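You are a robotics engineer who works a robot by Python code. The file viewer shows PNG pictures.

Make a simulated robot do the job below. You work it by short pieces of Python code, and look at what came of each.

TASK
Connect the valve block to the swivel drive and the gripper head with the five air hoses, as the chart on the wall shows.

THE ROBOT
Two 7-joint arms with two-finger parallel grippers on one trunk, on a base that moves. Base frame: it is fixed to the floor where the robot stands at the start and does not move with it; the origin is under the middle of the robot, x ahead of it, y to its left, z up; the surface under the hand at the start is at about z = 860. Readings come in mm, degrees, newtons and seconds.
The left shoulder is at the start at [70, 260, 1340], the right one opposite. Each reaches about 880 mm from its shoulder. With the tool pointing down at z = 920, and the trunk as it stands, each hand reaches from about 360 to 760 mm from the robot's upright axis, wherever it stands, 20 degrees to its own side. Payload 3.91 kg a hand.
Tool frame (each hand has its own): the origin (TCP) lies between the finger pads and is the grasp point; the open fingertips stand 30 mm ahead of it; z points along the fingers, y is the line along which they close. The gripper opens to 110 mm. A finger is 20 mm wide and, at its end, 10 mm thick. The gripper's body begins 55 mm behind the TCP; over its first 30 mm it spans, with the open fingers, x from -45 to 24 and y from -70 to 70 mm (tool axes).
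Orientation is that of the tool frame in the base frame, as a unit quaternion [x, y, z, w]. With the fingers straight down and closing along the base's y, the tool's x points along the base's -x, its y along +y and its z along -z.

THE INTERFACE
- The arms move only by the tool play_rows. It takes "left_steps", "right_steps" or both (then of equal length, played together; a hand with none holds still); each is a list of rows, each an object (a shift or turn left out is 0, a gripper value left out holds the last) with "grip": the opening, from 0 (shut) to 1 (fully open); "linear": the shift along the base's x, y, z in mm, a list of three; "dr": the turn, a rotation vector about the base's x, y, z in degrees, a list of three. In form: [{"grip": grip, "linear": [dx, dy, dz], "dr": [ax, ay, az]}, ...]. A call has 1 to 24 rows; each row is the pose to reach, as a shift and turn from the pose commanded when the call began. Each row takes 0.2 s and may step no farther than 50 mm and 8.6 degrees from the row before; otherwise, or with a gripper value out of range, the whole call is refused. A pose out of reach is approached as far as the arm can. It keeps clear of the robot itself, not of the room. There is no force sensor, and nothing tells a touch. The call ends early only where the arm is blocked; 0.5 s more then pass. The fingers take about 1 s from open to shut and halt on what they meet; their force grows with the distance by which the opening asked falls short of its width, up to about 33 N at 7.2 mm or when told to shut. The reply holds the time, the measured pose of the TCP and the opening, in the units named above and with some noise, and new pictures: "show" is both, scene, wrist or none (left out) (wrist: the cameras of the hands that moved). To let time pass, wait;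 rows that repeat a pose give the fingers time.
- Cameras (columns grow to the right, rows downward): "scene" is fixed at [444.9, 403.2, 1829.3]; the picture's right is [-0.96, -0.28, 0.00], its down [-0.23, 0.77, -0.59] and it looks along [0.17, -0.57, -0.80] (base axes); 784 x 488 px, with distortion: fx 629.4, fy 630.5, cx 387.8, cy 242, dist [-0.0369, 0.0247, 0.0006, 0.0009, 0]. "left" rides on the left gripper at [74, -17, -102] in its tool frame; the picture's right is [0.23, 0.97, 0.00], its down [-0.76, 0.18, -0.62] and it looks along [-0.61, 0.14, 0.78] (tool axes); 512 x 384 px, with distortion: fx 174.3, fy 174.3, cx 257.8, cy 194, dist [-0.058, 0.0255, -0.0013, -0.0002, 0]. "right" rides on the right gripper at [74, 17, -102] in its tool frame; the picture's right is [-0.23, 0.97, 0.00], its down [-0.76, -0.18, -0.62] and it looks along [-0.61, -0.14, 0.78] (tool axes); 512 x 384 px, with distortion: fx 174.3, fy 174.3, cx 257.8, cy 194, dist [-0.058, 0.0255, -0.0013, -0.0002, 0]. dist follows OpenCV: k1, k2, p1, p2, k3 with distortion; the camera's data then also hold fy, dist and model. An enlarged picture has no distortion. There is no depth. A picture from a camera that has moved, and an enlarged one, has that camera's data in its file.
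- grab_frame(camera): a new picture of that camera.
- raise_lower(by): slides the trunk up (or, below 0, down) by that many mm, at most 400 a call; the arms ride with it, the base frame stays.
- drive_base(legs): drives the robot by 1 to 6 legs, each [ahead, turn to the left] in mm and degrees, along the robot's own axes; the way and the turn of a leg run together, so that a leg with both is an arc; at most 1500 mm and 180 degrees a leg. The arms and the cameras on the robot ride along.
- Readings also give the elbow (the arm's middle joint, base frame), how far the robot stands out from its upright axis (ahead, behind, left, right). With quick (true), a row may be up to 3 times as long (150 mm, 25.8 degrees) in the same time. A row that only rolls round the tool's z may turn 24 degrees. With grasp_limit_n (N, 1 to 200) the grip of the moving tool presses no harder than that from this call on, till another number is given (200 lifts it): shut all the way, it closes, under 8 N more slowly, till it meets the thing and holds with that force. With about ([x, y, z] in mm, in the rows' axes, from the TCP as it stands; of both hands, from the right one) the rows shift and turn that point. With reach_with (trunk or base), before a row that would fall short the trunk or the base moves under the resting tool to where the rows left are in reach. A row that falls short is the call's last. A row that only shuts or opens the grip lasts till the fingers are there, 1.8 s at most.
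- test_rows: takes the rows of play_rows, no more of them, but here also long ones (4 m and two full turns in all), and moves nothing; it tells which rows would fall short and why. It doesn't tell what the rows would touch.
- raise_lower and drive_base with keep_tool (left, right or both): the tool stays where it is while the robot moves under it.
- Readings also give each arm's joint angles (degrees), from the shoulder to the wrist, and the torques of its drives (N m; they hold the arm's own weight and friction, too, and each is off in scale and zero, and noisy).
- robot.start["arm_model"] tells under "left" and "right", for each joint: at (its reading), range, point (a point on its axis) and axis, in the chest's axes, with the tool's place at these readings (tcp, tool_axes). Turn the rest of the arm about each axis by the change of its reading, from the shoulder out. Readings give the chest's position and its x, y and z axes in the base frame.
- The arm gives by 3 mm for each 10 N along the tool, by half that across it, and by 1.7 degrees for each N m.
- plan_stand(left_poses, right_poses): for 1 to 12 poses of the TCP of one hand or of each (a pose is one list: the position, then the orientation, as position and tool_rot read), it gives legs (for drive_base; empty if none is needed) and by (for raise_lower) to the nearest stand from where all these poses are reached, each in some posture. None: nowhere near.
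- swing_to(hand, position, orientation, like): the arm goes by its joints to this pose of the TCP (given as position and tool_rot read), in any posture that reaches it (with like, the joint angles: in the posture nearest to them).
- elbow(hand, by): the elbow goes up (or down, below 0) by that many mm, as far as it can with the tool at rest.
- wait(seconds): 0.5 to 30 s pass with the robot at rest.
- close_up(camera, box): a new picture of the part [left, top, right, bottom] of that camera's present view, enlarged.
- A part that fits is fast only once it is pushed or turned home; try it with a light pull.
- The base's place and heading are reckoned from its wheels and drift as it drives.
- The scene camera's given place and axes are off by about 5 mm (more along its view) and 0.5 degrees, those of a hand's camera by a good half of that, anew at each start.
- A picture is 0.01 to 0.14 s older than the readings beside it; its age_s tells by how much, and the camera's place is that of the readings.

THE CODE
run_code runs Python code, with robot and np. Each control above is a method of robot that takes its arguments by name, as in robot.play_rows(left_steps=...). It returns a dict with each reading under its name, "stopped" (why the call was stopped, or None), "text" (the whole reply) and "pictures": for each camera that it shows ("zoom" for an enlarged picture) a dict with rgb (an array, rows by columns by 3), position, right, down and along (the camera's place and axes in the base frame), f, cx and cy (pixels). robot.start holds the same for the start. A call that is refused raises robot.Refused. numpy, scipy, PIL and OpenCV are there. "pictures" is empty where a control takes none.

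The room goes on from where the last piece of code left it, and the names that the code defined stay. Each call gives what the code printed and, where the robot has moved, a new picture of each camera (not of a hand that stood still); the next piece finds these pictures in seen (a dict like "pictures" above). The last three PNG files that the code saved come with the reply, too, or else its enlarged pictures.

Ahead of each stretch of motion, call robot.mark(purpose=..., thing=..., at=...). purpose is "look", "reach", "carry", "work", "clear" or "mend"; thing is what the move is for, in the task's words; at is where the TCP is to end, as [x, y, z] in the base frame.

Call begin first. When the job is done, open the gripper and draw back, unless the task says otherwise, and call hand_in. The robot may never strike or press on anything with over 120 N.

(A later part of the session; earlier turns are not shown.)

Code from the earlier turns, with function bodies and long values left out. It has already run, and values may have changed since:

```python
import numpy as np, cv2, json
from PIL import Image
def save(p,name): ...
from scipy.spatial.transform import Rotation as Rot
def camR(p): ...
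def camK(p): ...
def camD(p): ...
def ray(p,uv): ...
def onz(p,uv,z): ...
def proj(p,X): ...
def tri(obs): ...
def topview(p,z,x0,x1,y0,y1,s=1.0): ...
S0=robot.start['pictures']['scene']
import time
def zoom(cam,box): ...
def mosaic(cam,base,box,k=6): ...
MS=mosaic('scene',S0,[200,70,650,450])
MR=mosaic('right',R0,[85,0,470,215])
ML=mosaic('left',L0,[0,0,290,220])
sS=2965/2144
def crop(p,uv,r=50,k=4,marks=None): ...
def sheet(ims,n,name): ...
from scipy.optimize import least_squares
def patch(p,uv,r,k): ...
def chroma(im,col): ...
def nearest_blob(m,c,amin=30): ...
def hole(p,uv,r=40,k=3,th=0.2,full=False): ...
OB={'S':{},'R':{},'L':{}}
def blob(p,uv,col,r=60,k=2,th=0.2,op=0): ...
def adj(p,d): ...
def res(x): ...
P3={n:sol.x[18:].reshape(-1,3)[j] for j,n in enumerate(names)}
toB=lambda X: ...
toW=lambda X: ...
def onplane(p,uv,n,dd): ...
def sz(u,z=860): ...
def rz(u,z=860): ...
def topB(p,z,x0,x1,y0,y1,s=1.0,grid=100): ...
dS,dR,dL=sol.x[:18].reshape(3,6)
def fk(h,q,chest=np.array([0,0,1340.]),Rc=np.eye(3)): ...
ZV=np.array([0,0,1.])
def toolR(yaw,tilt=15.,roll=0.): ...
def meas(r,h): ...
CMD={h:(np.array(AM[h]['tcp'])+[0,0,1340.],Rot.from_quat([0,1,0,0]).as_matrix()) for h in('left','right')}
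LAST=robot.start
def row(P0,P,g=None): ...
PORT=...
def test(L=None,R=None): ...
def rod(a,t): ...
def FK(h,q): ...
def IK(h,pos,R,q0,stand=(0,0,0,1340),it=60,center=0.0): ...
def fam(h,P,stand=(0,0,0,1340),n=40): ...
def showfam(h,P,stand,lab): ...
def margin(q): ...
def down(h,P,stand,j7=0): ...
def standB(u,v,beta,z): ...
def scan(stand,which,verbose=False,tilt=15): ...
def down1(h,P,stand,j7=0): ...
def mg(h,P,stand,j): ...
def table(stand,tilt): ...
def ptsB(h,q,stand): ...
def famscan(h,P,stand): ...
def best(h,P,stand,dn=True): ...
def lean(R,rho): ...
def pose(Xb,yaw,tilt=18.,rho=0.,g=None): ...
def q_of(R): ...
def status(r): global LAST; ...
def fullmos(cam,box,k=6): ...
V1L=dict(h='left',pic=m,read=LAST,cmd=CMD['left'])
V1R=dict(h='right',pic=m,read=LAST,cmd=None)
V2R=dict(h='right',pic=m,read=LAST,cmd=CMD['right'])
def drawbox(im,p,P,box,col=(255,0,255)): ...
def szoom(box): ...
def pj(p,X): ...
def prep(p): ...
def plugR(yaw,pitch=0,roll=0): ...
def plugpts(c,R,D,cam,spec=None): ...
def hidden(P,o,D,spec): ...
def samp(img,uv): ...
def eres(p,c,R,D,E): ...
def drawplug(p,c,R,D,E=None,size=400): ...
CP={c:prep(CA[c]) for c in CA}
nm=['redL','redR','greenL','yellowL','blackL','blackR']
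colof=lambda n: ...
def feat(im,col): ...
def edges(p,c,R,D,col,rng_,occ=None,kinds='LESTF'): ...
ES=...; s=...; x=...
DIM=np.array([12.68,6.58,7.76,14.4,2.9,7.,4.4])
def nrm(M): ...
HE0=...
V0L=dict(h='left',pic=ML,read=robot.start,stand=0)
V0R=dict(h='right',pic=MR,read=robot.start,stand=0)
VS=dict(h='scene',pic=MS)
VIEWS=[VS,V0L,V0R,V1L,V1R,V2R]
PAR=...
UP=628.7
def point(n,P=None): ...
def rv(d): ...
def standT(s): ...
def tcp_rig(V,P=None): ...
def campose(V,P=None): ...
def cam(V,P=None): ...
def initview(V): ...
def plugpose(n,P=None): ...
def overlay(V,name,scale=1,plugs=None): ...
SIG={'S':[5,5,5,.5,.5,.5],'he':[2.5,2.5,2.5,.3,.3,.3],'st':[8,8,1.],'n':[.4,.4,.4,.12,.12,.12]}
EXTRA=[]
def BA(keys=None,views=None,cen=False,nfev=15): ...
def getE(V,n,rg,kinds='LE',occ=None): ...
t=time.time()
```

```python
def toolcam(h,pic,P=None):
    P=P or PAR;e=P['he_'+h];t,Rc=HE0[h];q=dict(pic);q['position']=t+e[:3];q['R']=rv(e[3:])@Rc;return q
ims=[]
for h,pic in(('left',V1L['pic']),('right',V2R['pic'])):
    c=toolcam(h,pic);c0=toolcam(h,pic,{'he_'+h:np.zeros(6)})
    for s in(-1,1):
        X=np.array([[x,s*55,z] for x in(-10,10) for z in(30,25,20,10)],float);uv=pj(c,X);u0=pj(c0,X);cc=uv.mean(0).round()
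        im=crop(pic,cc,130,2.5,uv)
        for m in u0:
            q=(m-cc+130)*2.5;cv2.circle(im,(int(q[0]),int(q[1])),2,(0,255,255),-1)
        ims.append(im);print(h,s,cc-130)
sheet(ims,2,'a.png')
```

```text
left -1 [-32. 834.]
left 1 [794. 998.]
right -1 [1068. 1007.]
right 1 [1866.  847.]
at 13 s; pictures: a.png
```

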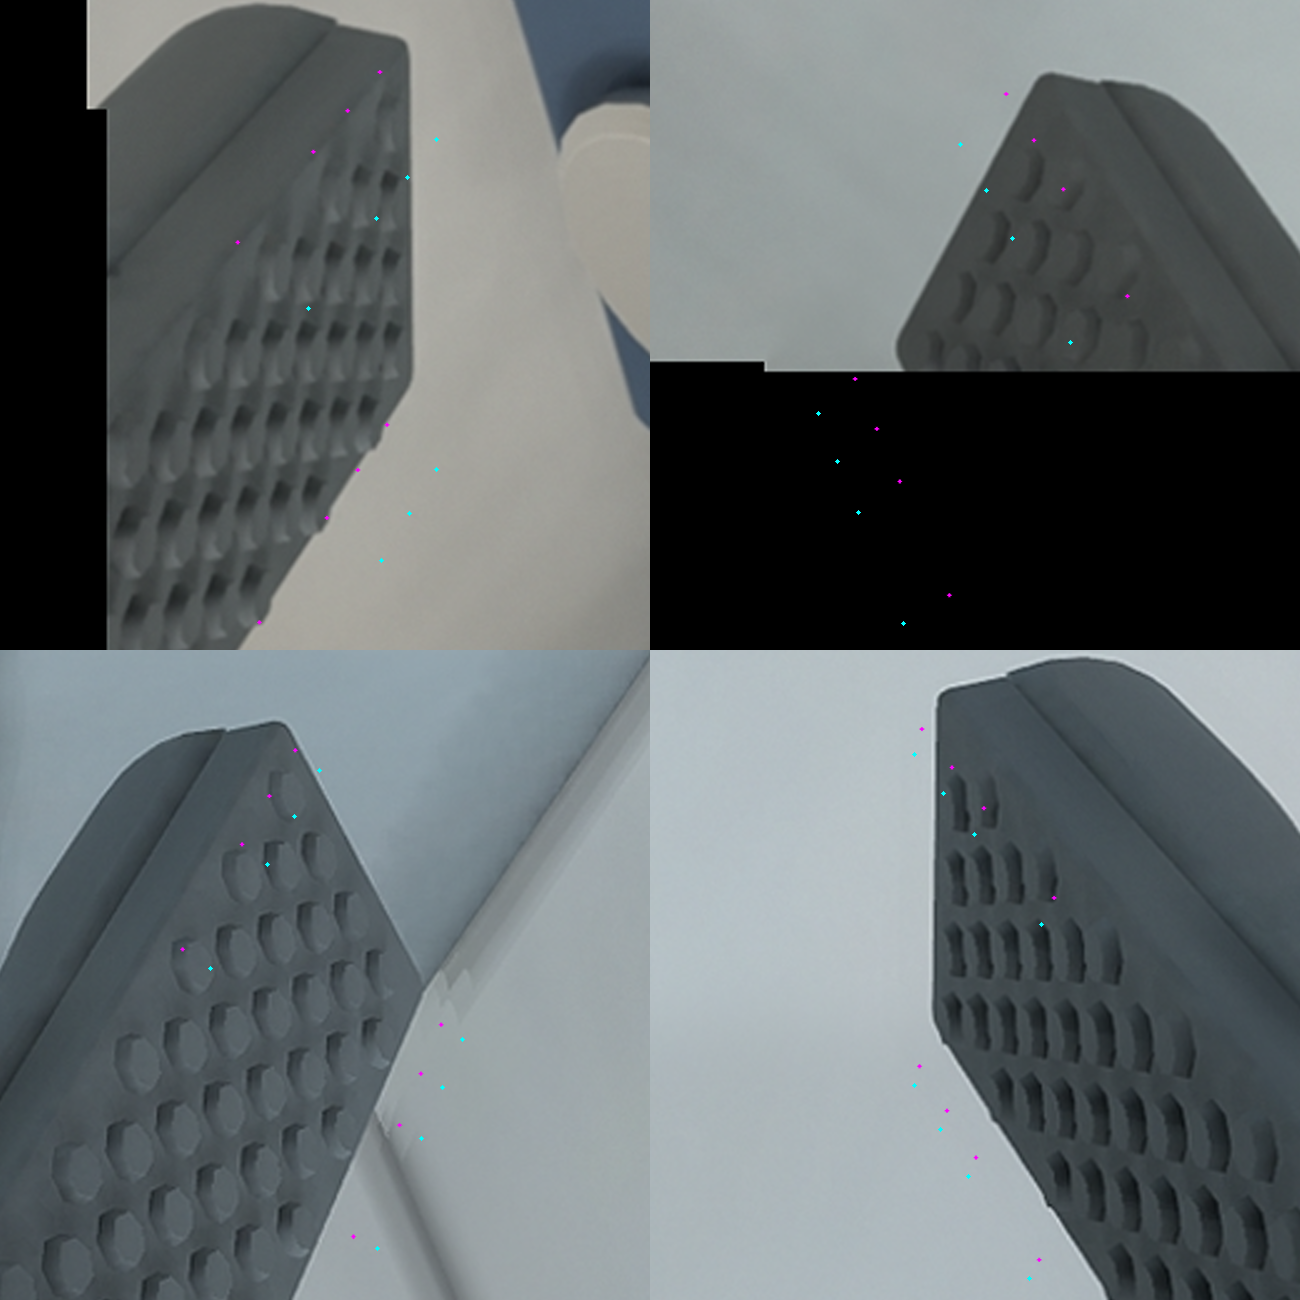

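```python
FING={'left':(V1L['pic'],np.array([(131.2,850),(133.2,986),(951.6,1026.4),(891.6,1138)])),'right':(V2R['pic'],np.array([(1181.6,1035),(1237.6,1141.8),(1981.2,863.4),(1979.2,997.4)]))}
PAR['fing']=np.array([10.,55.,30.,0.])
def fres(P):
    xw,yw,zt,x0=P['fing'];X=np.array([[x0+xw,-yw,zt],[x0-xw,-yw,zt],[x0+xw,yw,zt],[x0-xw,yw,zt]])
    return np.concatenate([((pj(toolcam(h,FING[h][0],P),X)-FING[h][1])/1.0).ravel() for h in FING]+[(P['fing']-[10,55,30,0])/[.7,.2,.3,.2]])
EXTRA=[fres]
for rg in(3,):
    for V in VIEWS:
        for n in V['cen']: getE(V,n,rg)
    BA();print(BA.info)
print(fres(PAR))
for k in PAR: print(k,PAR[k],BA.sd[k])
```

```text
[(0, 'scene', [0.26, 0.15, 0.15, 0.32, 0.31, 0.45, 0.18, 0.15]), (1, 'left', [0.24, 0.14, 0.18, 0.14, 0.22, 0.44, 0.18]), (2, 'right', [0.3, 0.14, 0.34, 0.23, 0.29, 0.36, 0.13, 0.14, 0.12]), (3, 'left', [0.36, 0.21]), (4, 'right', [0.2, 0.15, 0.21, 0.21, 0.23, 0.16, 0.13, 0.11, 0.17, 0.11]), (5, 'right', [0.71, 0.16])]
[-0.21  0.4  -0.45  1.9   0.12 -0.11  0.51 -0.85 -0.8   0.75  0.36  1.56  0.22  0.01  0.72 -1.25 -0.51  1.89  0.53  8.4 ]
S [ 0.96 -2.52 -5.06 -0.34 -0.91  0.18] [1.06 0.63 0.86 0.03 0.06 0.02]
he_left [-5.61  0.12  3.72 -0.05  0.06  0.28] [0.53 0.32 0.64 0.1  0.1  0.07]
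he_right [-2.45 -1.21  1.38 -0.2  -0.03 -0.23] [0.53 0.26 0.65 0.08 0.08 0.07]
st0 [-3.12  1.25  0.14] [0.78 0.66 0.08]
st1 [-3.69  1.99 -0.  ] [0.56 0.6  0.06]
port [903.15  33.03 349.06  40.   -51.35  44.02] [0.86 0.03 0.2  0.12 0.2  0.09]
dot [656.97 963.16] [0.08 0.82]
cup [666.08 989.04 -96.39  30.02] [0.13 0.82 0.25 0.08]
zp [864.72] [0.88]
redL [581.06 278.57  89.96] [0.09 0.15 0.34]
redR [ 580.81 -175.74  -90.15] [0.12 0.31 0.49]
greenL [355.88  33.43  89.11] [0.25 0.18 0.29]
yellowL [ 623.34 -171.72   89.92] [0.13 0.3  0.53]
blackL [454.03 157.56  90.69] [0.17 0.13 0.34]
blackR [ 459.36 -296.65  -89.12] [0.19 0.4  0.29]
blueR [ 712.96 -428.42  -90.53] [0.21 0.54 0.55]
yellowR [ 623.44 -626.07  -89.89] [0.23 0.74 0.71]
greenR [ 344.71 -420.98  -91.66] [0.31 0.55 0.61]
n1 [-0.03  0.26  0.19  0.1  -0.01  0.01] [0.37 0.37 0.35 0.1  0.09 0.08]
n2 [-0.03  0.03  0.94  0.06 -0.06 -0.11] [0.37 0.35 0.33 0.08 0.08 0.09]
n3 [-0.21  0.54 -1.33  0.05  0.13 -0.09] [0.39 0.49 0.44 0.09 0.11 0.1 ]
n4 [-0.23  0.18  0.08  0.09 -0.03  0.11] [0.39 0.35 0.32 0.08 0.08 0.08]
n5 [ 0.16 -0.36 -0.4   0.09  0.06  0.01] [0.38 0.4  0.41 0.11 0.1  0.09]
fing [ 9.64 55.38 30.16  1.68] [0.08 0.26 0.31 0.64]
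at 13 s; pictures: none, as the robot has not moved
```

```python
CUR='st1';TILT=12.;G0=np.array([-1.,0,26.5])
def reck(P):
    t,Rz=standT(PAR[CUR]);return Rz.T@(P[0]-t),Rz.T@P[1]
def rig(P):
    t,Rz=standT(PAR[CUR]);return Rz@P[0]+t,Rz@P[1]
def pose(Xb,yaw,tilt=None,rho=0.,g=None):
    R=lean(toolR(yaw,TILT if tilt is None else tilt),rho);return reck((toW(np.array(Xb,float))-R@(G0 if g is None else g),R))
def interp(A,B,s):
    return A[0]+(B[0]-A[0])*s,Rot.from_rotvec(Rot.from_matrix(B[1]@A[1].T).as_rotvec()*s).as_matrix()@A[1]
def plan(L=None,R=None,gl=None,gr=None,v=35.,w=6.5,nmin=2,smooth=True):
    """L,R: waypoint lists (equal length if both); gl,gr: opening in mm, one value or one per waypoint; v may be per segment"""
    W={h:[CMD[h]]+list(x) for h,x in(('left',L),('right',R)) if x};m=len(next(iter(W.values())))-1
    vs=np.broadcast_to(v,m)
    cost=np.array([max(max(np.linalg.norm(x[i+1][0]-x[i][0])/vs[i],np.degrees(Rot.from_matrix(x[i+1][1]@x[i][1].T).magnitude())/w,1e-3) for x in W.values()) for i in range(m)])
    cum=np.r_[0,np.cumsum(cost)];T=cum[-1];n=max(nmin,int(np.ceil(T+1.5)))
    tt=np.arange(1,n+1)-.5;sp=np.minimum(1,np.minimum(tt,n-tt)/1.6);s=np.r_[0,np.cumsum(sp)];s=s/s[-1]*T
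    out={}
    for h,x in W.items():
        ps=[]
        for a in s:
            i=min(m-1,np.searchsorted(cum,a,'right')-1);ps.append(interp(x[i],x[i+1],(a-cum[i])/cost[i]))
        if smooth and m>1: ps=[ps[0]]+[interp(ps[k],interp(ps[k-1],ps[k+1],.5),.4) for k in range(1,n)]+[ps[-1]]
        g=gl if h=='left' else gr
        if g is None: gs=[None]*n
        elif np.isscalar(g): gs=[g/110.]*n
        else: gs=[g[min(m-1,np.searchsorted(cum,a,'left')-1)]/110. for a in s[1:]]
        out[h]=list(zip(ps[1:],gs))
    return out
def check(pl):
    n=len(next(iter(pl.values())));k=max(1,int(np.ceil(n/24)));idx=list(range(n-1,-1,-k))[::-1]
    return robot.test_rows(**{h+'_steps':[row(CMD[h],x[i][0]) for i in idx] for h,x in pl.items()})['text']
def play(pl,test=True,quiet=False,**kw):
    n=len(next(iter(pl.values())))
    if test:
        t=check(pl)
        if 'short' in t: print('NOT PLAYED:',t);raise RuntimeError('test')
    for a in range(0,n,24):
        r=robot.play_rows(**{h+'_steps':[row(CMD[h],P,g) for P,g in x[a:a+24]] for h,x in pl.items()},**kw)
        for h,x in pl.items(): CMD[h]=x[min(a+24,n)-1][0]
        if r['stopped']: status(r);print(r['text']);raise RuntimeError('stopped')
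    global LAST
    LAST=r
    if not quiet: print(n,'rows');status(r)
    return r
zp=PAR['zp'][0]
def over(n,dz,rho=0,du=0,dv=0,tilt=None): return pose((PAR[n][0]+du,PAR[n][1]+dv,PAR['zp'][0]+dz),PAR[n][2],tilt,rho)
pl=plan(L=[over('redL',90,10,-10),over('redL',32)],R=[over('redR',95,14,-5,-15),over('redR',32,3)],gl=32,gr=32)
print(len(pl['left']),check(pl))
```

```text
11 every row is in reach
at 13 s; pictures: scene
```

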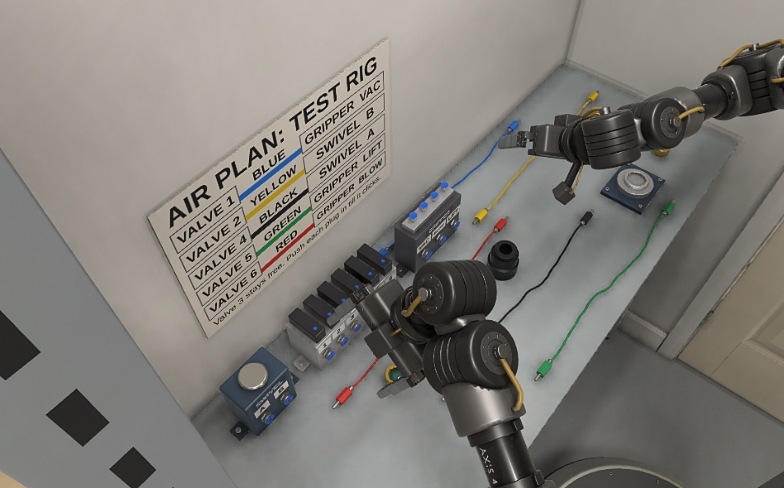

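```python
def boxpts(x,y,z,st=6):
    ax=[np.linspace(a,b,max(2,int(np.ceil(abs(b-a)/st))+1)) for a,b in(x,y,z)]
    G=np.stack(np.meshgrid(*ax,indexing='ij'),-1);m=np.ones(G.shape[:3],bool);m[1:-1,1:-1,1:-1]=False;return G[m]
def handpts(h,w):
    sg=-1 if h=='left' else 1;o={}
    o['finger']=np.vstack([boxpts((-10,10),(s*w/2,s*(w/2+t)),z,4) for s in(1,-1) for t,z in((10,(0,30)),(15,(-55,0)))])
    hw=max(57,w/2+15)
    o['body']=np.vstack([boxpts((-24,24),(-hw,hw),(-115,-55)),boxpts((-45,-24),(-20,20),(-105,-60))])
    o['cam']=boxpts((58,102),(sg*17-20,sg*17+20),(-132,-88),10)
    an=np.linspace(0,6.28,24);o['wrist']=np.array([[r*np.cos(a),r*np.sin(a),z] for a in an for r,z in((42,-120),(50,-145),(68,-165),(68,-190),(68,-225))])
    return o
ENV={'valve':('b',(642,713),(68,270),964),'ports':('b',(628.7,642),(-106,400),913),'swivel':('b',(642,700),(324,414),969),'head':('b',(642,691),(-121,16),961),'cups':('b',(652,681),(-113,10),990),
 'lens':('c',(524,-96.6),29,920),'ring1':('c',(534.6,200),19,880),'ring2':('c',(576,-553),25,880),'ring3':('c',(425,-568),20,880),'cap':('c',(385,152),25,868),'plate':('b',(380,470),(-491,-376),885),
 'wall':('b',(748,900),(-900,2000),3000),'rwall':('b',(-900,900),(-900,-712),3000),'rack':('b',(335,750),(515,1500),2500)}
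def envdist(X,e):
    dz=np.maximum(X[:,2]-e[3],0)
    if e[0]=='b': d=np.hypot(np.maximum(np.maximum(e[1][0]-X[:,0],X[:,0]-e[1][1]),0),np.maximum(np.maximum(e[2][0]-X[:,1],X[:,1]-e[2][1]),0))
    else: d=np.maximum(np.hypot(X[:,0]-e[1][0],X[:,1]-e[1][1])-e[2],0)
    return np.hypot(d,dz).min()
from scipy.spatial import cKDTree
def clear(pl,lim=25):
    n=len(next(iter(pl.values())));res={};wd={h:LAST[h+'_gripper_width'] for h in CMD}
    for i in range(n):
        cl={}
        for h in CMD:
            P,g=pl[h][i] if h in pl else(CMD[h],None)
            if g is not None: wd[h]+=np.clip(g*110-wd[h],-20,20)
            P=rig(P);al=[]
            for k,X in handpts(h,max(wd[h],13)).items():
                X=toB(X@P[1].T+P[0]);al.append(X)
                if h not in pl: continue
                for e in ENV:
                    d=envdist(X,ENV[e])
                    if d<res.get((h,k,e),(lim,))[0]: res[h,k,e]=(round(float(d),1),i)
                d=X[:,2].min()-TABLE
                if d<res.get((h,k,'table'),(lim,))[0]: res[h,k,'table']=(round(float(d),1),i)
            cl[h]=np.vstack(al)
        if np.linalg.norm(cl['left'].mean(0)-cl['right'].mean(0))<330:
            d=cKDTree(cl['left']).query(cl['right'])[0].min()
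            if d<res.get('hands',(60,))[0]: res['hands']=(round(float(d),1),i)
    print('clearance',res)
TABLE=858.
clear(pl)
robot.mark(purpose='reach',thing='red hose',at=over('redL',0)[0].round(1).tolist())
r=play(pl)
```

```text
clearance {('left', 'finger', 'ports'): (18.2, 10), ('left', 'body', 'valve'): (8.3, 10), ('right', 'body', 'head'): (20.5, 10)}
11 rows
t 15.2 stopped None base [-1.7, 2.1, -9.0] chest [-0.4, -0.6, 1425.2]
  left tcpB [585.  272.2 922.8] err [-0.21  0.46  0.37] [-0.22 -0.06 -0.14] w 31.9 q [42, -8, -26, 43, -1, -86, 101] elb [ 281.  276. 1168.]
  right tcpB [ 584.1 -171.1  921. ] err [ 0.44 -1.46 -1.39] [ 0.07  0.1  -0.23] w 31.6 q [20, 12, -20, 83, 24, -103, 96] elb [ 296. -258. 1084.]
at 15 s; pictures: scene, right, left
```

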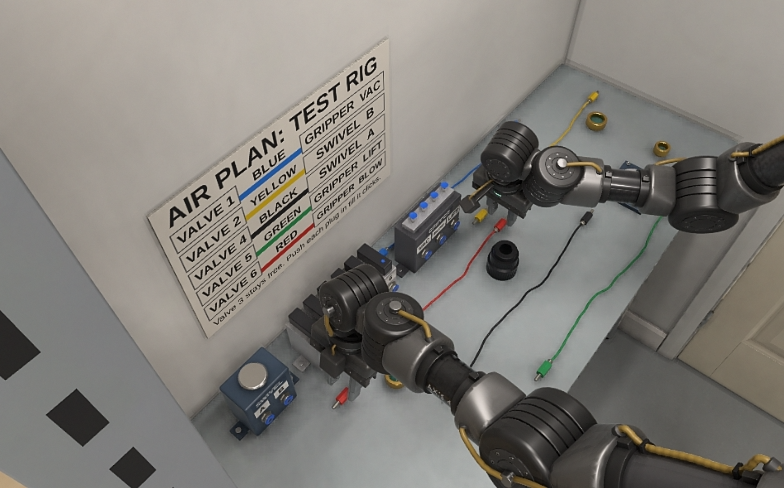

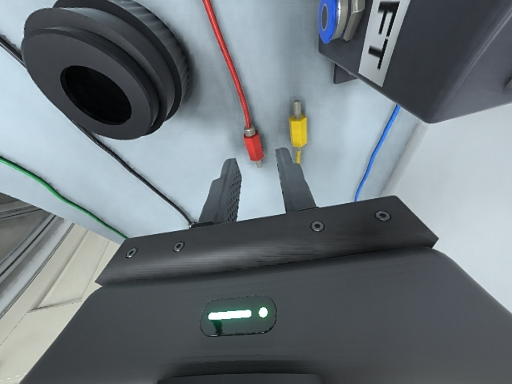

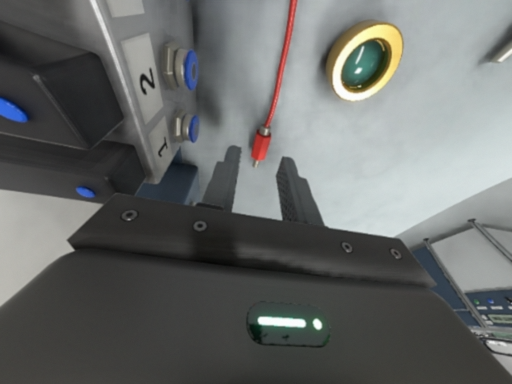

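```python
def newview(h,box):
    m,b=fullmos(h,box);V=initview(dict(h=h,pic=m,read=LAST,stand=int(CUR[2:]),cen={}));V['base']=b;return V
def findports(V,names,rmul=1.0):
    c=cam(V)
    for n in names:
        X=point(n);dep=(X-c['position'])@c['R'][:,2]
        if dep<20: continue
        u=pj(c,X);ppm=c['f']/dep*np.linalg.norm(X-c['position'])/dep
        H,W=c['rgb'].shape[:2]
        if not(0<u[0]<W and 0<u[1]<H): continue
        o=hole(V['pic'],u,int(14*ppm*rmul),2,full=True)
        if o is None or np.linalg.norm(o[0]-u)>6*ppm: continue
        # centre of the bore circle, by way of the port's face plane
        d=np.c_[(o[1]-[c['cx'],c['cy']])/c['f'],np.ones(len(o[1]))]@c['R'].T;nn=toW([1,0,0]);Q=toB(c['position']+d*((UP-c['position']@nn)/(d@nn))[:,None])[:,1:]
        A=np.c_[2*Q,np.ones(len(Q))];s=np.linalg.lstsq(A,(Q**2).sum(1),rcond=None)[0];rad=np.sqrt(s[2]+s[0]**2+s[1]**2);rms=np.std(np.linalg.norm(Q-s[:2],axis=1))
        ok=rms<0.35 and 2.8<rad<4.4
        if ok: V['pts'][n]=pj(c,toW([UP,s[0],s[1]]))
        print('  ',n,'off',(s[:2]-toB(X)[1:]).round(2),'r %.2f rms %.2f'%(rad,rms),'' if ok else 'REJ')
V3L=newview('left',[160,35,310,195]);V3R=newview('right',[205,0,350,195])
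findports(V3L,['v1','v2']);findports(V3R,['LIFT'])
overlay(V3L,'a.png');overlay(V3R,'b.png')
for h,b,uvs in(('right',V3R['base'],[(95,282),(439,241)]),('left',V3L['base'],[(66,243),(435,286)])):
    c=toolcam(h,b)
    for uv in uvs:
        x=cv2.undistortPoints(np.array(uv,float).reshape(1,1,2),camK(b),camD(b)).ravel();d=c['R']@np.r_[x,1];print(h,c['position']+d*(24-c['position'][0])/d[0])
```

```text
v2 off [ 1.53 -1.92] r 4.41 rms 0.07 REJ
   LIFT off [ 0.45 -0.02] r 4.12 rms 0.06 
right [ 24.   -54.67 -73.  ]
right [ 24.    54.38 -73.63]
left [ 24.   -54.47 -73.63]
left [ 24.    53.91 -73.51]
at 15 s; pictures: a.png, b.png
```

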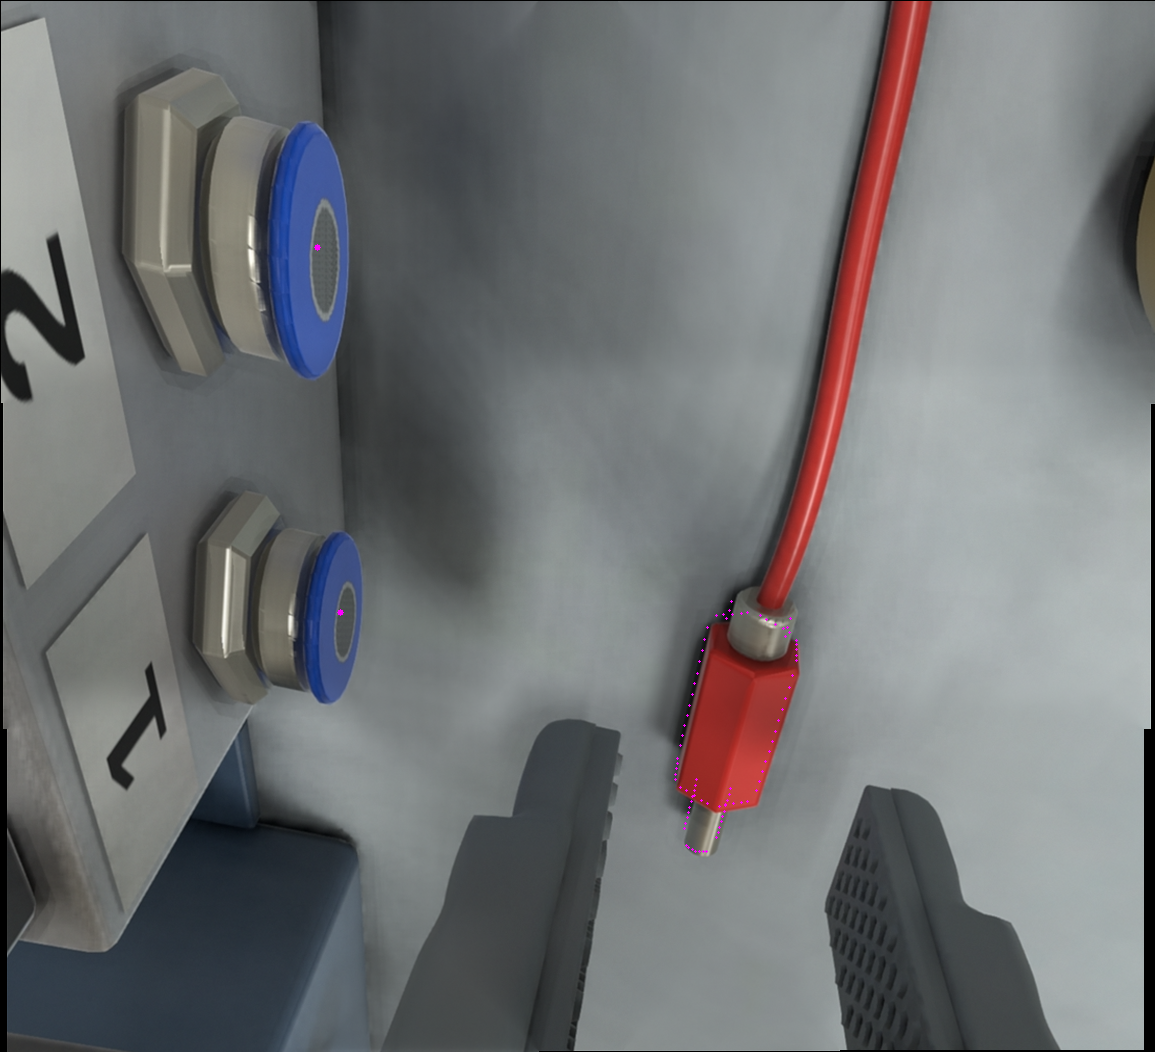

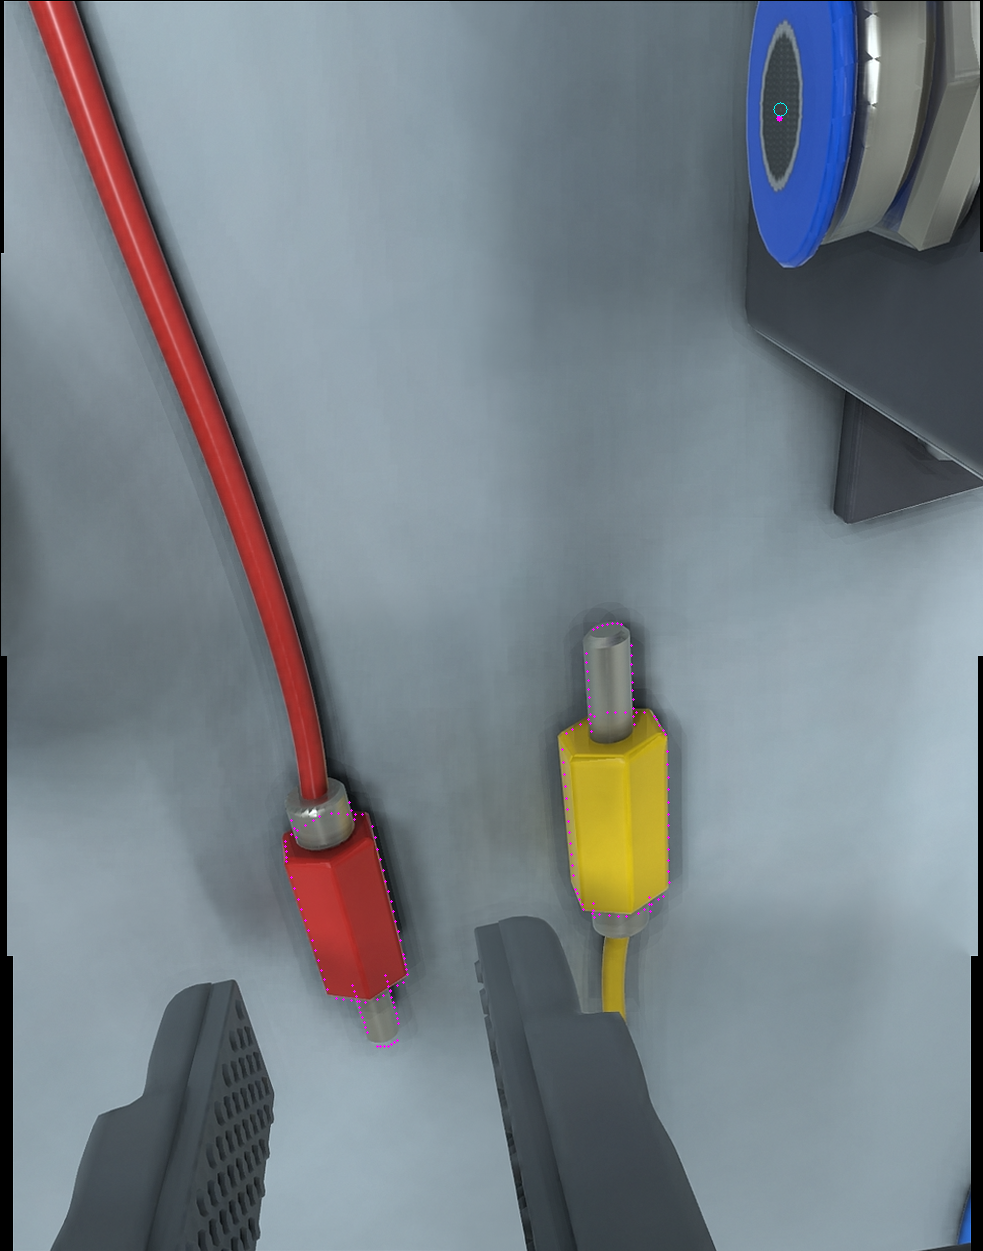

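```python
def findports(V,names,rmul=1.0,verbose=True):
    c=cam(V)
    for n in names:
        X=point(n);dep=(X-c['position'])@c['R'][:,2]
        if dep<20: continue
        u=pj(c,X);ppm=c['f']/dep*np.linalg.norm(X-c['position'])/dep
        H,W=c['rgb'].shape[:2]
        if not(0<u[0]<W and 0<u[1]<H): continue
        o=hole(V['pic'],u,int(14*ppm*rmul),2,full=True)
        if o is None or np.linalg.norm(o[0]-u)>6*ppm: continue
        d=np.c_[(o[1]-[c['cx'],c['cy']])/c['f'],np.ones(len(o[1]))]@c['R'].T;nn=toW([1,0,0]);Q=toB(c['position']+d*((UP-c['position']@nn)/(d@nn))[:,None])[:,1:]
        A=np.c_[2*Q,np.ones(len(Q))];s=np.linalg.lstsq(A,(Q**2).sum(1),rcond=None)[0];rad=np.sqrt(s[2]+s[0]**2+s[1]**2);rms=np.std(np.linalg.norm(Q-s[:2],axis=1))
        ok=rms<0.3 and 3.4<rad<4.9
        if ok: V['pts'][n]=pj(c,toW([UP,s[0],s[1]]))
        if verbose: print('  ',n,'off',(s[:2]-toB(X)[1:]).round(2),'r %.2f rms %.2f'%(rad,rms),'' if ok else 'REJ')
findports(V3L,['v1','v2']);V3L['pts']['v1']=hole(V3L['pic'],(345,621),120,2)
VIEWS+=[V3L,V3R]
for rg in(12,5,3):
    getE(V3L,'redL',rg);getE(V3R,'redR',rg);getE(V3R,'yellowL',rg);BA()
print(BA.info)
for k in PAR: print(k,PAR[k],BA.sd[k])
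for V,n in((V3L,'redL'),(V3R,'redR')):
    p,R=tcp_rig(V);X,Rp=plugpose(n);print(n,'plug in tool',R.T@(X-p))
sheet([drawplug(cam(V),*plugpose(n),DIM,size=500) for V,n in((V3L,'redL'),(V3R,'redR'),(V3R,'yellowL'))],3,'a.png')
```

```text
v2 off [ 1.53 -1.92] r 4.41 rms 0.07 
Traceback (most recent call last):
  File "code33", line 20, in <module>
    getE(V3L,'redL',rg);getE(V3R,'redR',rg);getE(V3R,'yellowL',rg);BA()
                                                                   ~~^^
  File "code27", line 36, in BA
    s=least_squares(f,np.concatenate([PAR[k] for k in keys]),loss='soft_l1',f_scale=2,max_nfev=nfev,x_scale='jac')
  File "code27", line 28, in f
    if V['pts']: rr.append(((pj(c,np.array([point(n,P) for n in V['pts']]))-np.array(list(V['pts'].values())))/V.get('sp',.4)).ravel())
                                                                            ~~~~~~~~^^^^^^^^^^^^^^^^^^^^^^^^^
ValueError: setting an array element with a sequence. The requested array has an inhomogeneous shape after 1 dimensions. The detected shape was (2,) + inhomogeneous part.
at 15 s; pictures: none, as the robot has not moved
```

```python
V3L['pts']['v1']=np.array([345.,620.5]);V3L['sp']=V3R['sp']=.8
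for rg in(12,5,3):
    getE(V3L,'redL',rg);getE(V3R,'redR',rg);getE(V3R,'yellowL',rg);BA()
print(BA.info)
for k in PAR: print(k,PAR[k],BA.sd[k])
for V,n in((V3L,'redL'),(V3R,'redR')):
    p,R=tcp_rig(V);X,Rp=plugpose(n);print(n,'plug in tool',R.T@(X-p))
sheet([drawplug(cam(V),*plugpose(n),DIM,size=500) for V,n in((V3L,'redL'),(V3R,'redR'),(V3R,'yellowL'))],3,'a.png')
```

```text
[(0, 'scene', [0.26, 0.15, 0.17, 0.32, 0.3, 0.46, 0.18, 0.17]), (1, 'left', [0.22, 0.15, 0.2, 0.13, 0.22, 0.46, 0.19]), (2, 'right', [0.36, 0.18, 0.33, 0.23, 0.27, 0.37, 0.12, 0.14, 0.13]), (3, 'left', [0.37, 0.19]), (4, 'right', [0.21, 0.15, 0.22, 0.21, 0.22, 0.17, 0.15, 0.12, 0.17, 0.13]), (5, 'right', [0.72, 0.17]), (6, 'left', [0.82, 0.46]), (7, 'right', [0.13, 0.29, 0.32])]
S [ 1.73 -2.95 -3.74 -0.33 -0.87  0.18] [0.98 0.55 0.76 0.03 0.06 0.02]
he_left [-6.36  0.05  2.3  -0.    0.07  0.23] [0.3  0.28 0.48 0.09 0.09 0.06]
he_right [-3.02 -1.29 -0.17 -0.24 -0.05 -0.32] [0.29 0.24 0.47 0.07 0.08 0.06]
st0 [-3.11  1.99  0.06] [0.64 0.65 0.08]
st1 [-3.48  1.98 -0.04] [0.32 0.49 0.05]
port [905.    33.   348.93  39.97 -51.24  44.01] [0.57 0.03 0.16 0.11 0.16 0.09]
dot [656.98 964.95] [0.08 0.56]
cup [666.08 990.81 -96.22  30.  ] [0.13 0.57 0.21 0.08]
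zp [866.68] [0.56]
redL [581.05 278.48  90.08] [0.08 0.12 0.23]
redR [ 580.79 -175.48  -90.  ] [0.11 0.24 0.25]
greenL [356.04  33.54  89.12] [0.19 0.16 0.28]
yellowL [ 623.25 -171.5    90.  ] [0.11 0.23 0.25]
blackL [454.13 157.56  90.69] [0.13 0.13 0.34]
blackR [ 459.42 -296.35  -89.1 ] [0.16 0.31 0.29]
blueR [ 712.78 -427.98  -90.51] [0.19 0.41 0.55]
yellowR [ 623.32 -625.44  -89.86] [0.22 0.56 0.71]
greenR [ 344.87 -420.58  -91.67] [0.26 0.43 0.61]
n1 [-0.18  0.15  0.41  0.13  0.    0.02] [0.38 0.35 0.37 0.09 0.09 0.08]
n2 [ 0.17 -0.14  0.95  0.02 -0.04 -0.13] [0.38 0.35 0.29 0.07 0.08 0.09]
n3 [-0.07  0.5  -1.04  0.1   0.15 -0.09] [0.33 0.38 0.3  0.08 0.1  0.09]
n4 [-0.26  0.46  0.04  0.07  0.02  0.05] [0.37 0.36 0.31 0.07 0.07 0.06]
n5 [ 0.45 -0.41 -0.49  0.1  -0.02  0.02] [0.4  0.36 0.4  0.1  0.09 0.09]
fing [ 9.73 55.84 29.96  0.38] [0.07 0.2  0.29 0.28]
n6 [-0.23 -0.88 -0.07 -0.07 -0.09 -0.03] [0.32 0.41 0.28 0.11 0.12 0.1 ]
n7 [ 0.14  0.14  0.13 -0.05  0.02  0.04] [0.33 0.3  0.28 0.11 0.11 0.09]
redL plug in tool [ 4.42  0.5  56.32]
redR plug in tool [ 6.75 -2.02 54.19]
at 15 s; pictures: a.png
```

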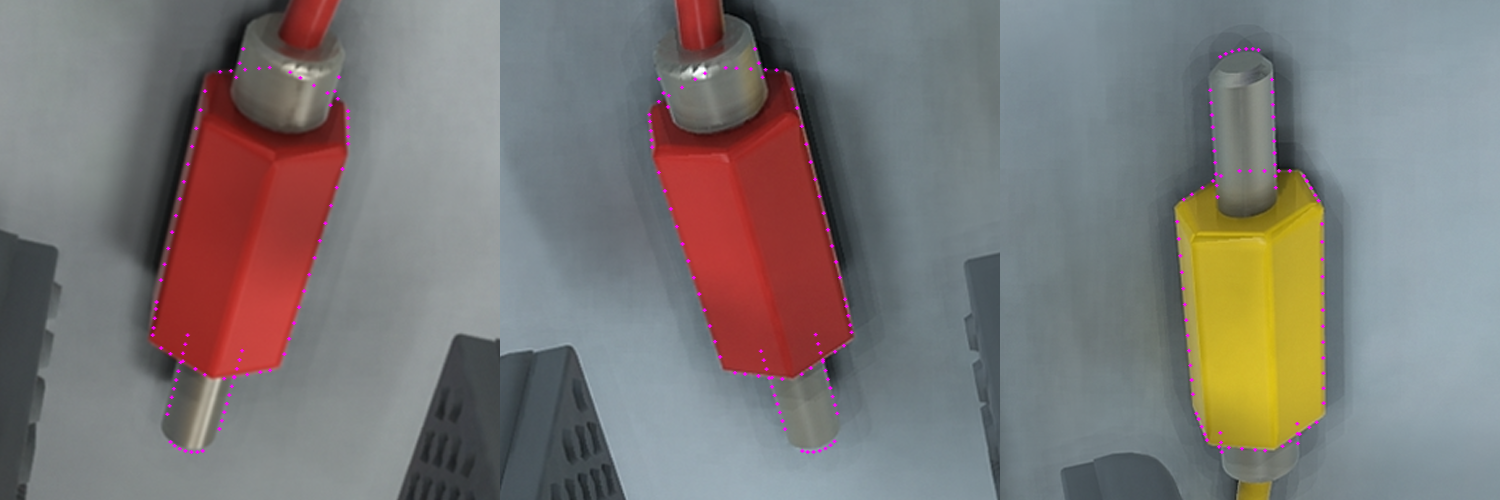

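```python
TABLE=860.
def terr(h,V=None):
    """where the tool really is (reckoned frame) less where it is told to be"""
    P=meas(LAST,h) if V is None else reck(tcp_rig(V))
    return P[0]-CMD[h][0],P[1]@CMD[h][1].T
def comp(P,e,rot=True): return P[0]-e[0],(e[1].T@P[1] if rot else P[1])
eL,eR=terr('left',V3L),terr('right',V3R);print(eL[0],eR[0])
pl=plan(L=[comp(over('redL',0.2),eL,False)],R=[comp(over('redR',0.2),eR,False)],v=12)
clear(pl,10);r=play(pl)
V4L=newview('left',[215,130,300,194]);V4R=newview('right',[215,130,300,194])
for rg in(12,5,3):
    getE(V4L,'redL',rg);getE(V4R,'redR',rg);BA(['n%d'%V4L['id'],'n%d'%V4R['id']],[V4L,V4R])
for V,n in((V4L,'redL'),(V4R,'redR')):
    p,R=tcp_rig(V);X,Rp=plugpose(n);print(n,'plug in tool',R.T@(X-p),PAR['n%d'%V['id']])
sheet([drawplug(cam(V),*plugpose(n),DIM,size=700) for V,n in((V4L,'redL'),(V4R,'redR'))],2,'a.png')
```

```text
[-0.25 -0.37  0.3 ] [-0.04 -1.38 -1.27]
clearance {('left', 'body', 'valve'): (3.7, 1), ('left', 'finger', 'table'): (0.9, 4), ('right', 'finger', 'table'): (2.4, 4), ('right', 'body', 'head'): (9.3, 4)}
5 rows
t 16.7 stopped None base [-1.7, 2.1, -9.0] chest [-0.2, -0.7, 1425.2]
  left tcpB [585.9 272.7 892.6] err [0.96 0.3  0.3 ] [-0.28 -0.17 -0.14] w 31.9 q [44, -9, -26, 33, -1, -79, 101] elb [ 294.  267. 1181.]
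  right tcpB [ 584.  -167.   892.6] err [-0.39  0.77 -1.26] [ 0.16 -0.02 -0.05] w 31.6 q [21, 9, -18, 76, 24, -100, 94] elb [ 301. -242. 1084.]
redL plug in tool [-0.6   0.63 27.42] [-0.65 -0.16  0.81 -0.01 -0.03 -0.04]
redR plug in tool [-0.98  0.7  27.29] [-0.58 -1.88  0.58 -0.04  0.06 -0.02]
at 17 s; pictures: scene, right, left, a.png
```

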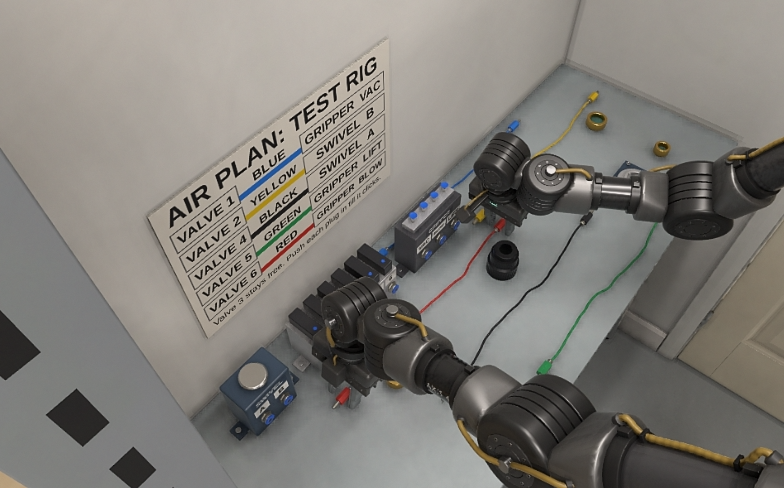

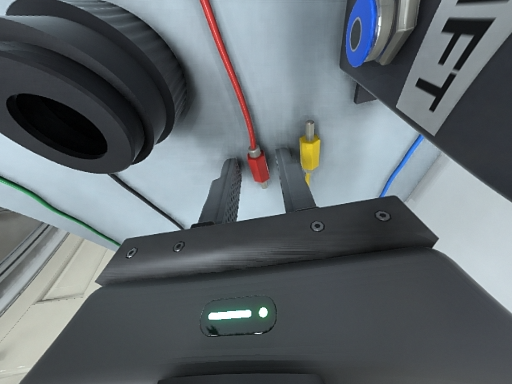

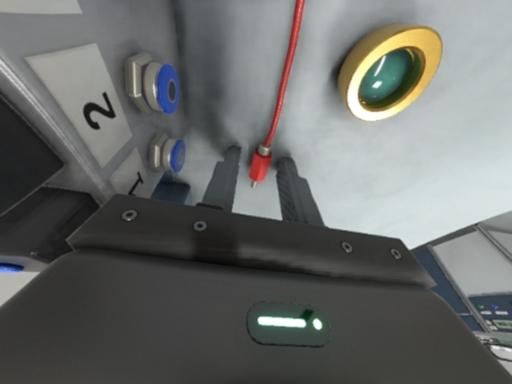

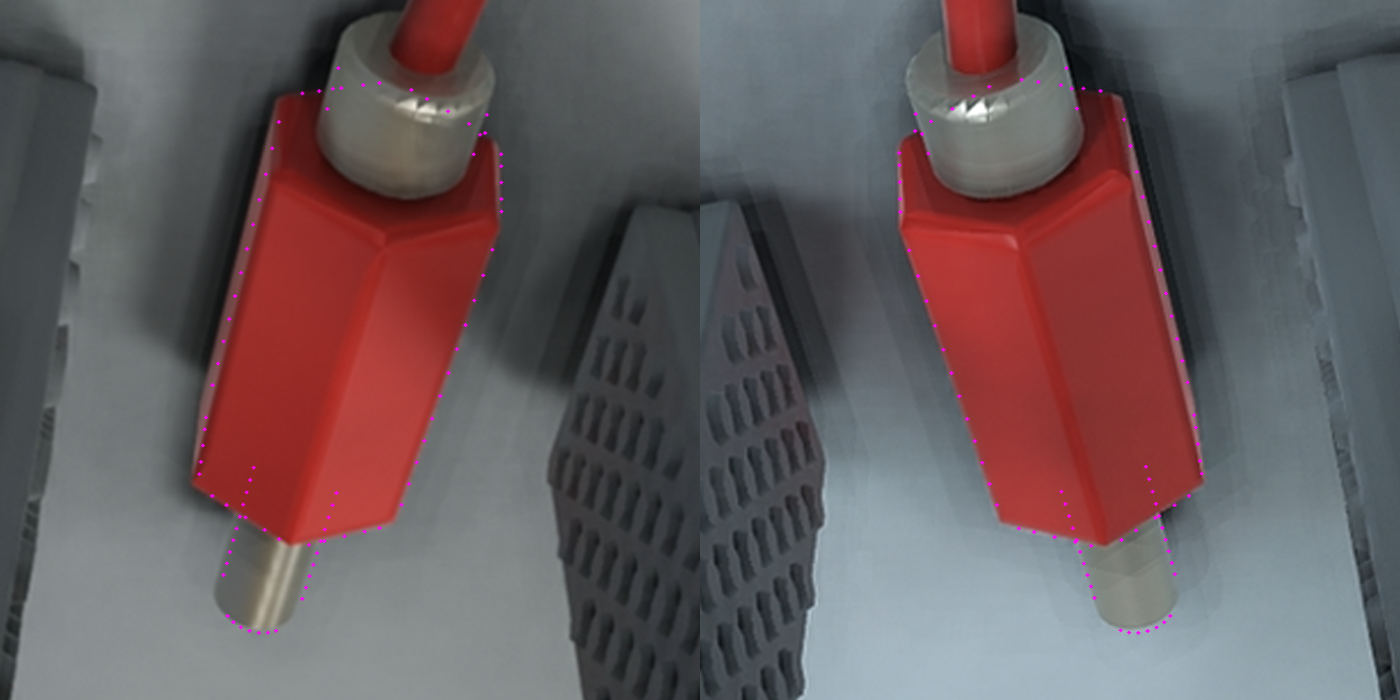

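```python
def grip(gl=None,gr=None,n=1,**kw):
    k={h+'_steps':[{'grip':g/110.}]*n for h,g in(('left',gl),('right',gr)) if g is not None}
    r=robot.play_rows(**k,**kw);status(r);return r
r=grip(0,0)
V5L=newview('left',[215,130,300,194]);V5R=newview('right',[215,130,300,194])
def toolplug(V,n):
    p,R=tcp_rig(V);X,Rp=plugpose(n);return R.T@(X-p),R.T@Rp
ims=[]
for V,V0,n in((V5L,V4L,'redL'),(V5R,V4R,'redR')):
    g,Rg=toolplug(V0,n);c=toolcam(V['h'],V['c']);ims.append(drawplug(c,g*[1,0,1],Rg,DIM,size=700))
sheet(ims,2,'a.png')
```

```text
t 17.5 stopped None base [-1.7, 2.1, -9.0] chest [-0.3, -0.5, 1425.2]
  left tcpB [585.3 273.  892.5] err [0.4 0.6 0.2] [-0.28 -0.17 -0.14] w 14.0 q [44, -9, -26, 33, -1, -79, 101] elb [ 294.  267. 1181.]
  right tcpB [ 583.9 -166.9  892.4] err [-0.52  0.83 -1.46] [ 0.16 -0.02 -0.05] w 14.3 q [21, 9, -18, 76, 24, -100, 94] elb [ 301. -242. 1084.]
at 18 s; pictures: scene, right, left, a.png
```

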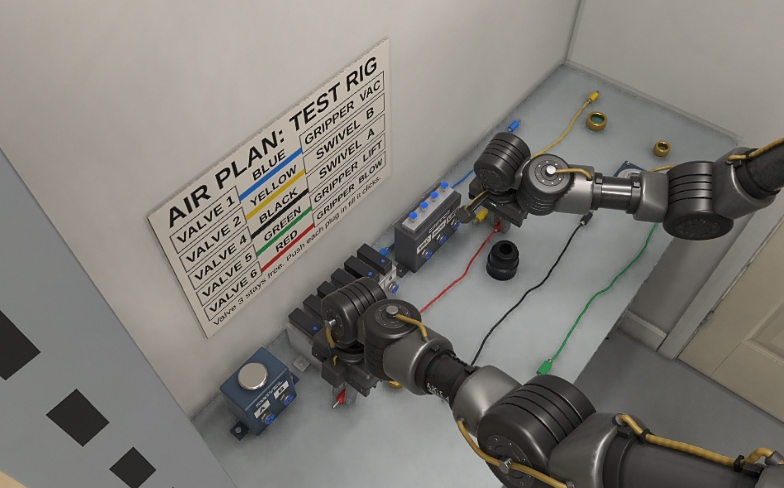

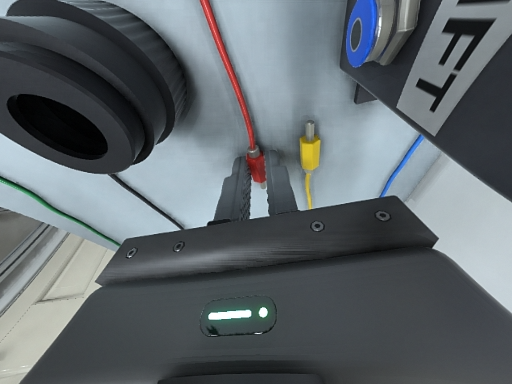

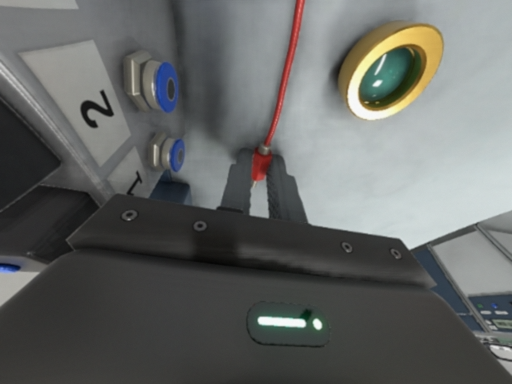

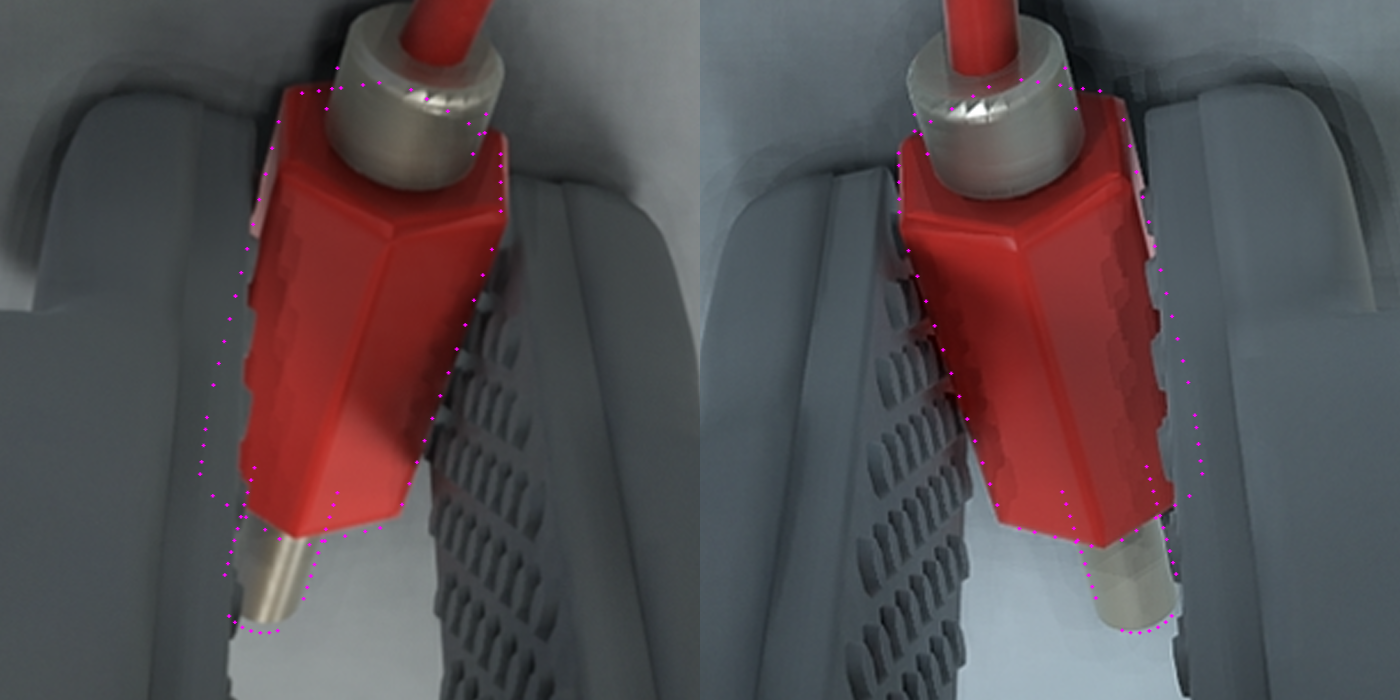

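```python
pl=plan(L=[pose((580,274,895),90),pose((570,245,950),65,rho=6),pose((565,195,960),30,rho=6),pose((572,160,935),5)],
        R=[pose((580,-171,895),-90,rho=2),pose((578,-115,950),-70,rho=14),pose((570,-60,960),-35,rho=14),pose((582,-51.3,915),0)],v=[20,28,28,25])
print(len(pl['left']),check(pl));clear(pl,15)
```

```text
19 every row is in reach
clearance {('left', 'finger', 'table'): (9.0, 0), ('left', 'body', 'valve'): (4.2, 0), ('right', 'finger', 'table'): (10.0, 0), ('right', 'body', 'head'): (10.3, 0), 'hands': (50.7, 10)}
at 18 s; pictures: scene
```

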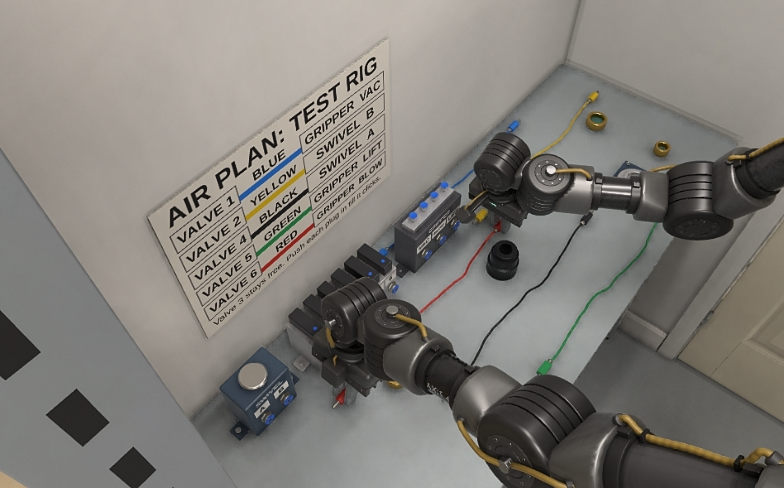

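```python
robot.mark(purpose='carry',thing='red hose',at=pose((615,-51.3,905),0)[0].round(1).tolist())
pl=plan(L=[pose((578,274,895),90),pose((570,245,950),65,rho=6),pose((566,205,958),38,rho=6)],
        R=[pose((580,-171,895),-90,rho=2),pose((578,-115,950),-70,rho=14),pose((571,-70,958),-43,rho=14)],v=[20,28,28])
r=play(pl)
save(zoom('scene',[300,190,560,400]),'a.png')
```

```text
12 rows
t 20.3 stopped None base [-1.7, 2.1, -9.0] chest [-0.3, -0.3, 1425.2]
  left tcpB [562.  201.6 983.3] err [-0.08  0.64  0.26] [-0.13 -0.03  0.01] w 14.0 q [31, -5, -28, 76, -21, -92, 73] elb [ 226.  278. 1117.]
  right tcpB [564.6 -65.5 983.2] err [0.36 0.18 1.4 ] [ 0.09  0.01 -0.1 ] w 14.3 q [21, 15, -39, 100, 11, -100, 84] elb [ 303. -275. 1088.]
at 20 s; pictures: scene, right, left, a.png
```

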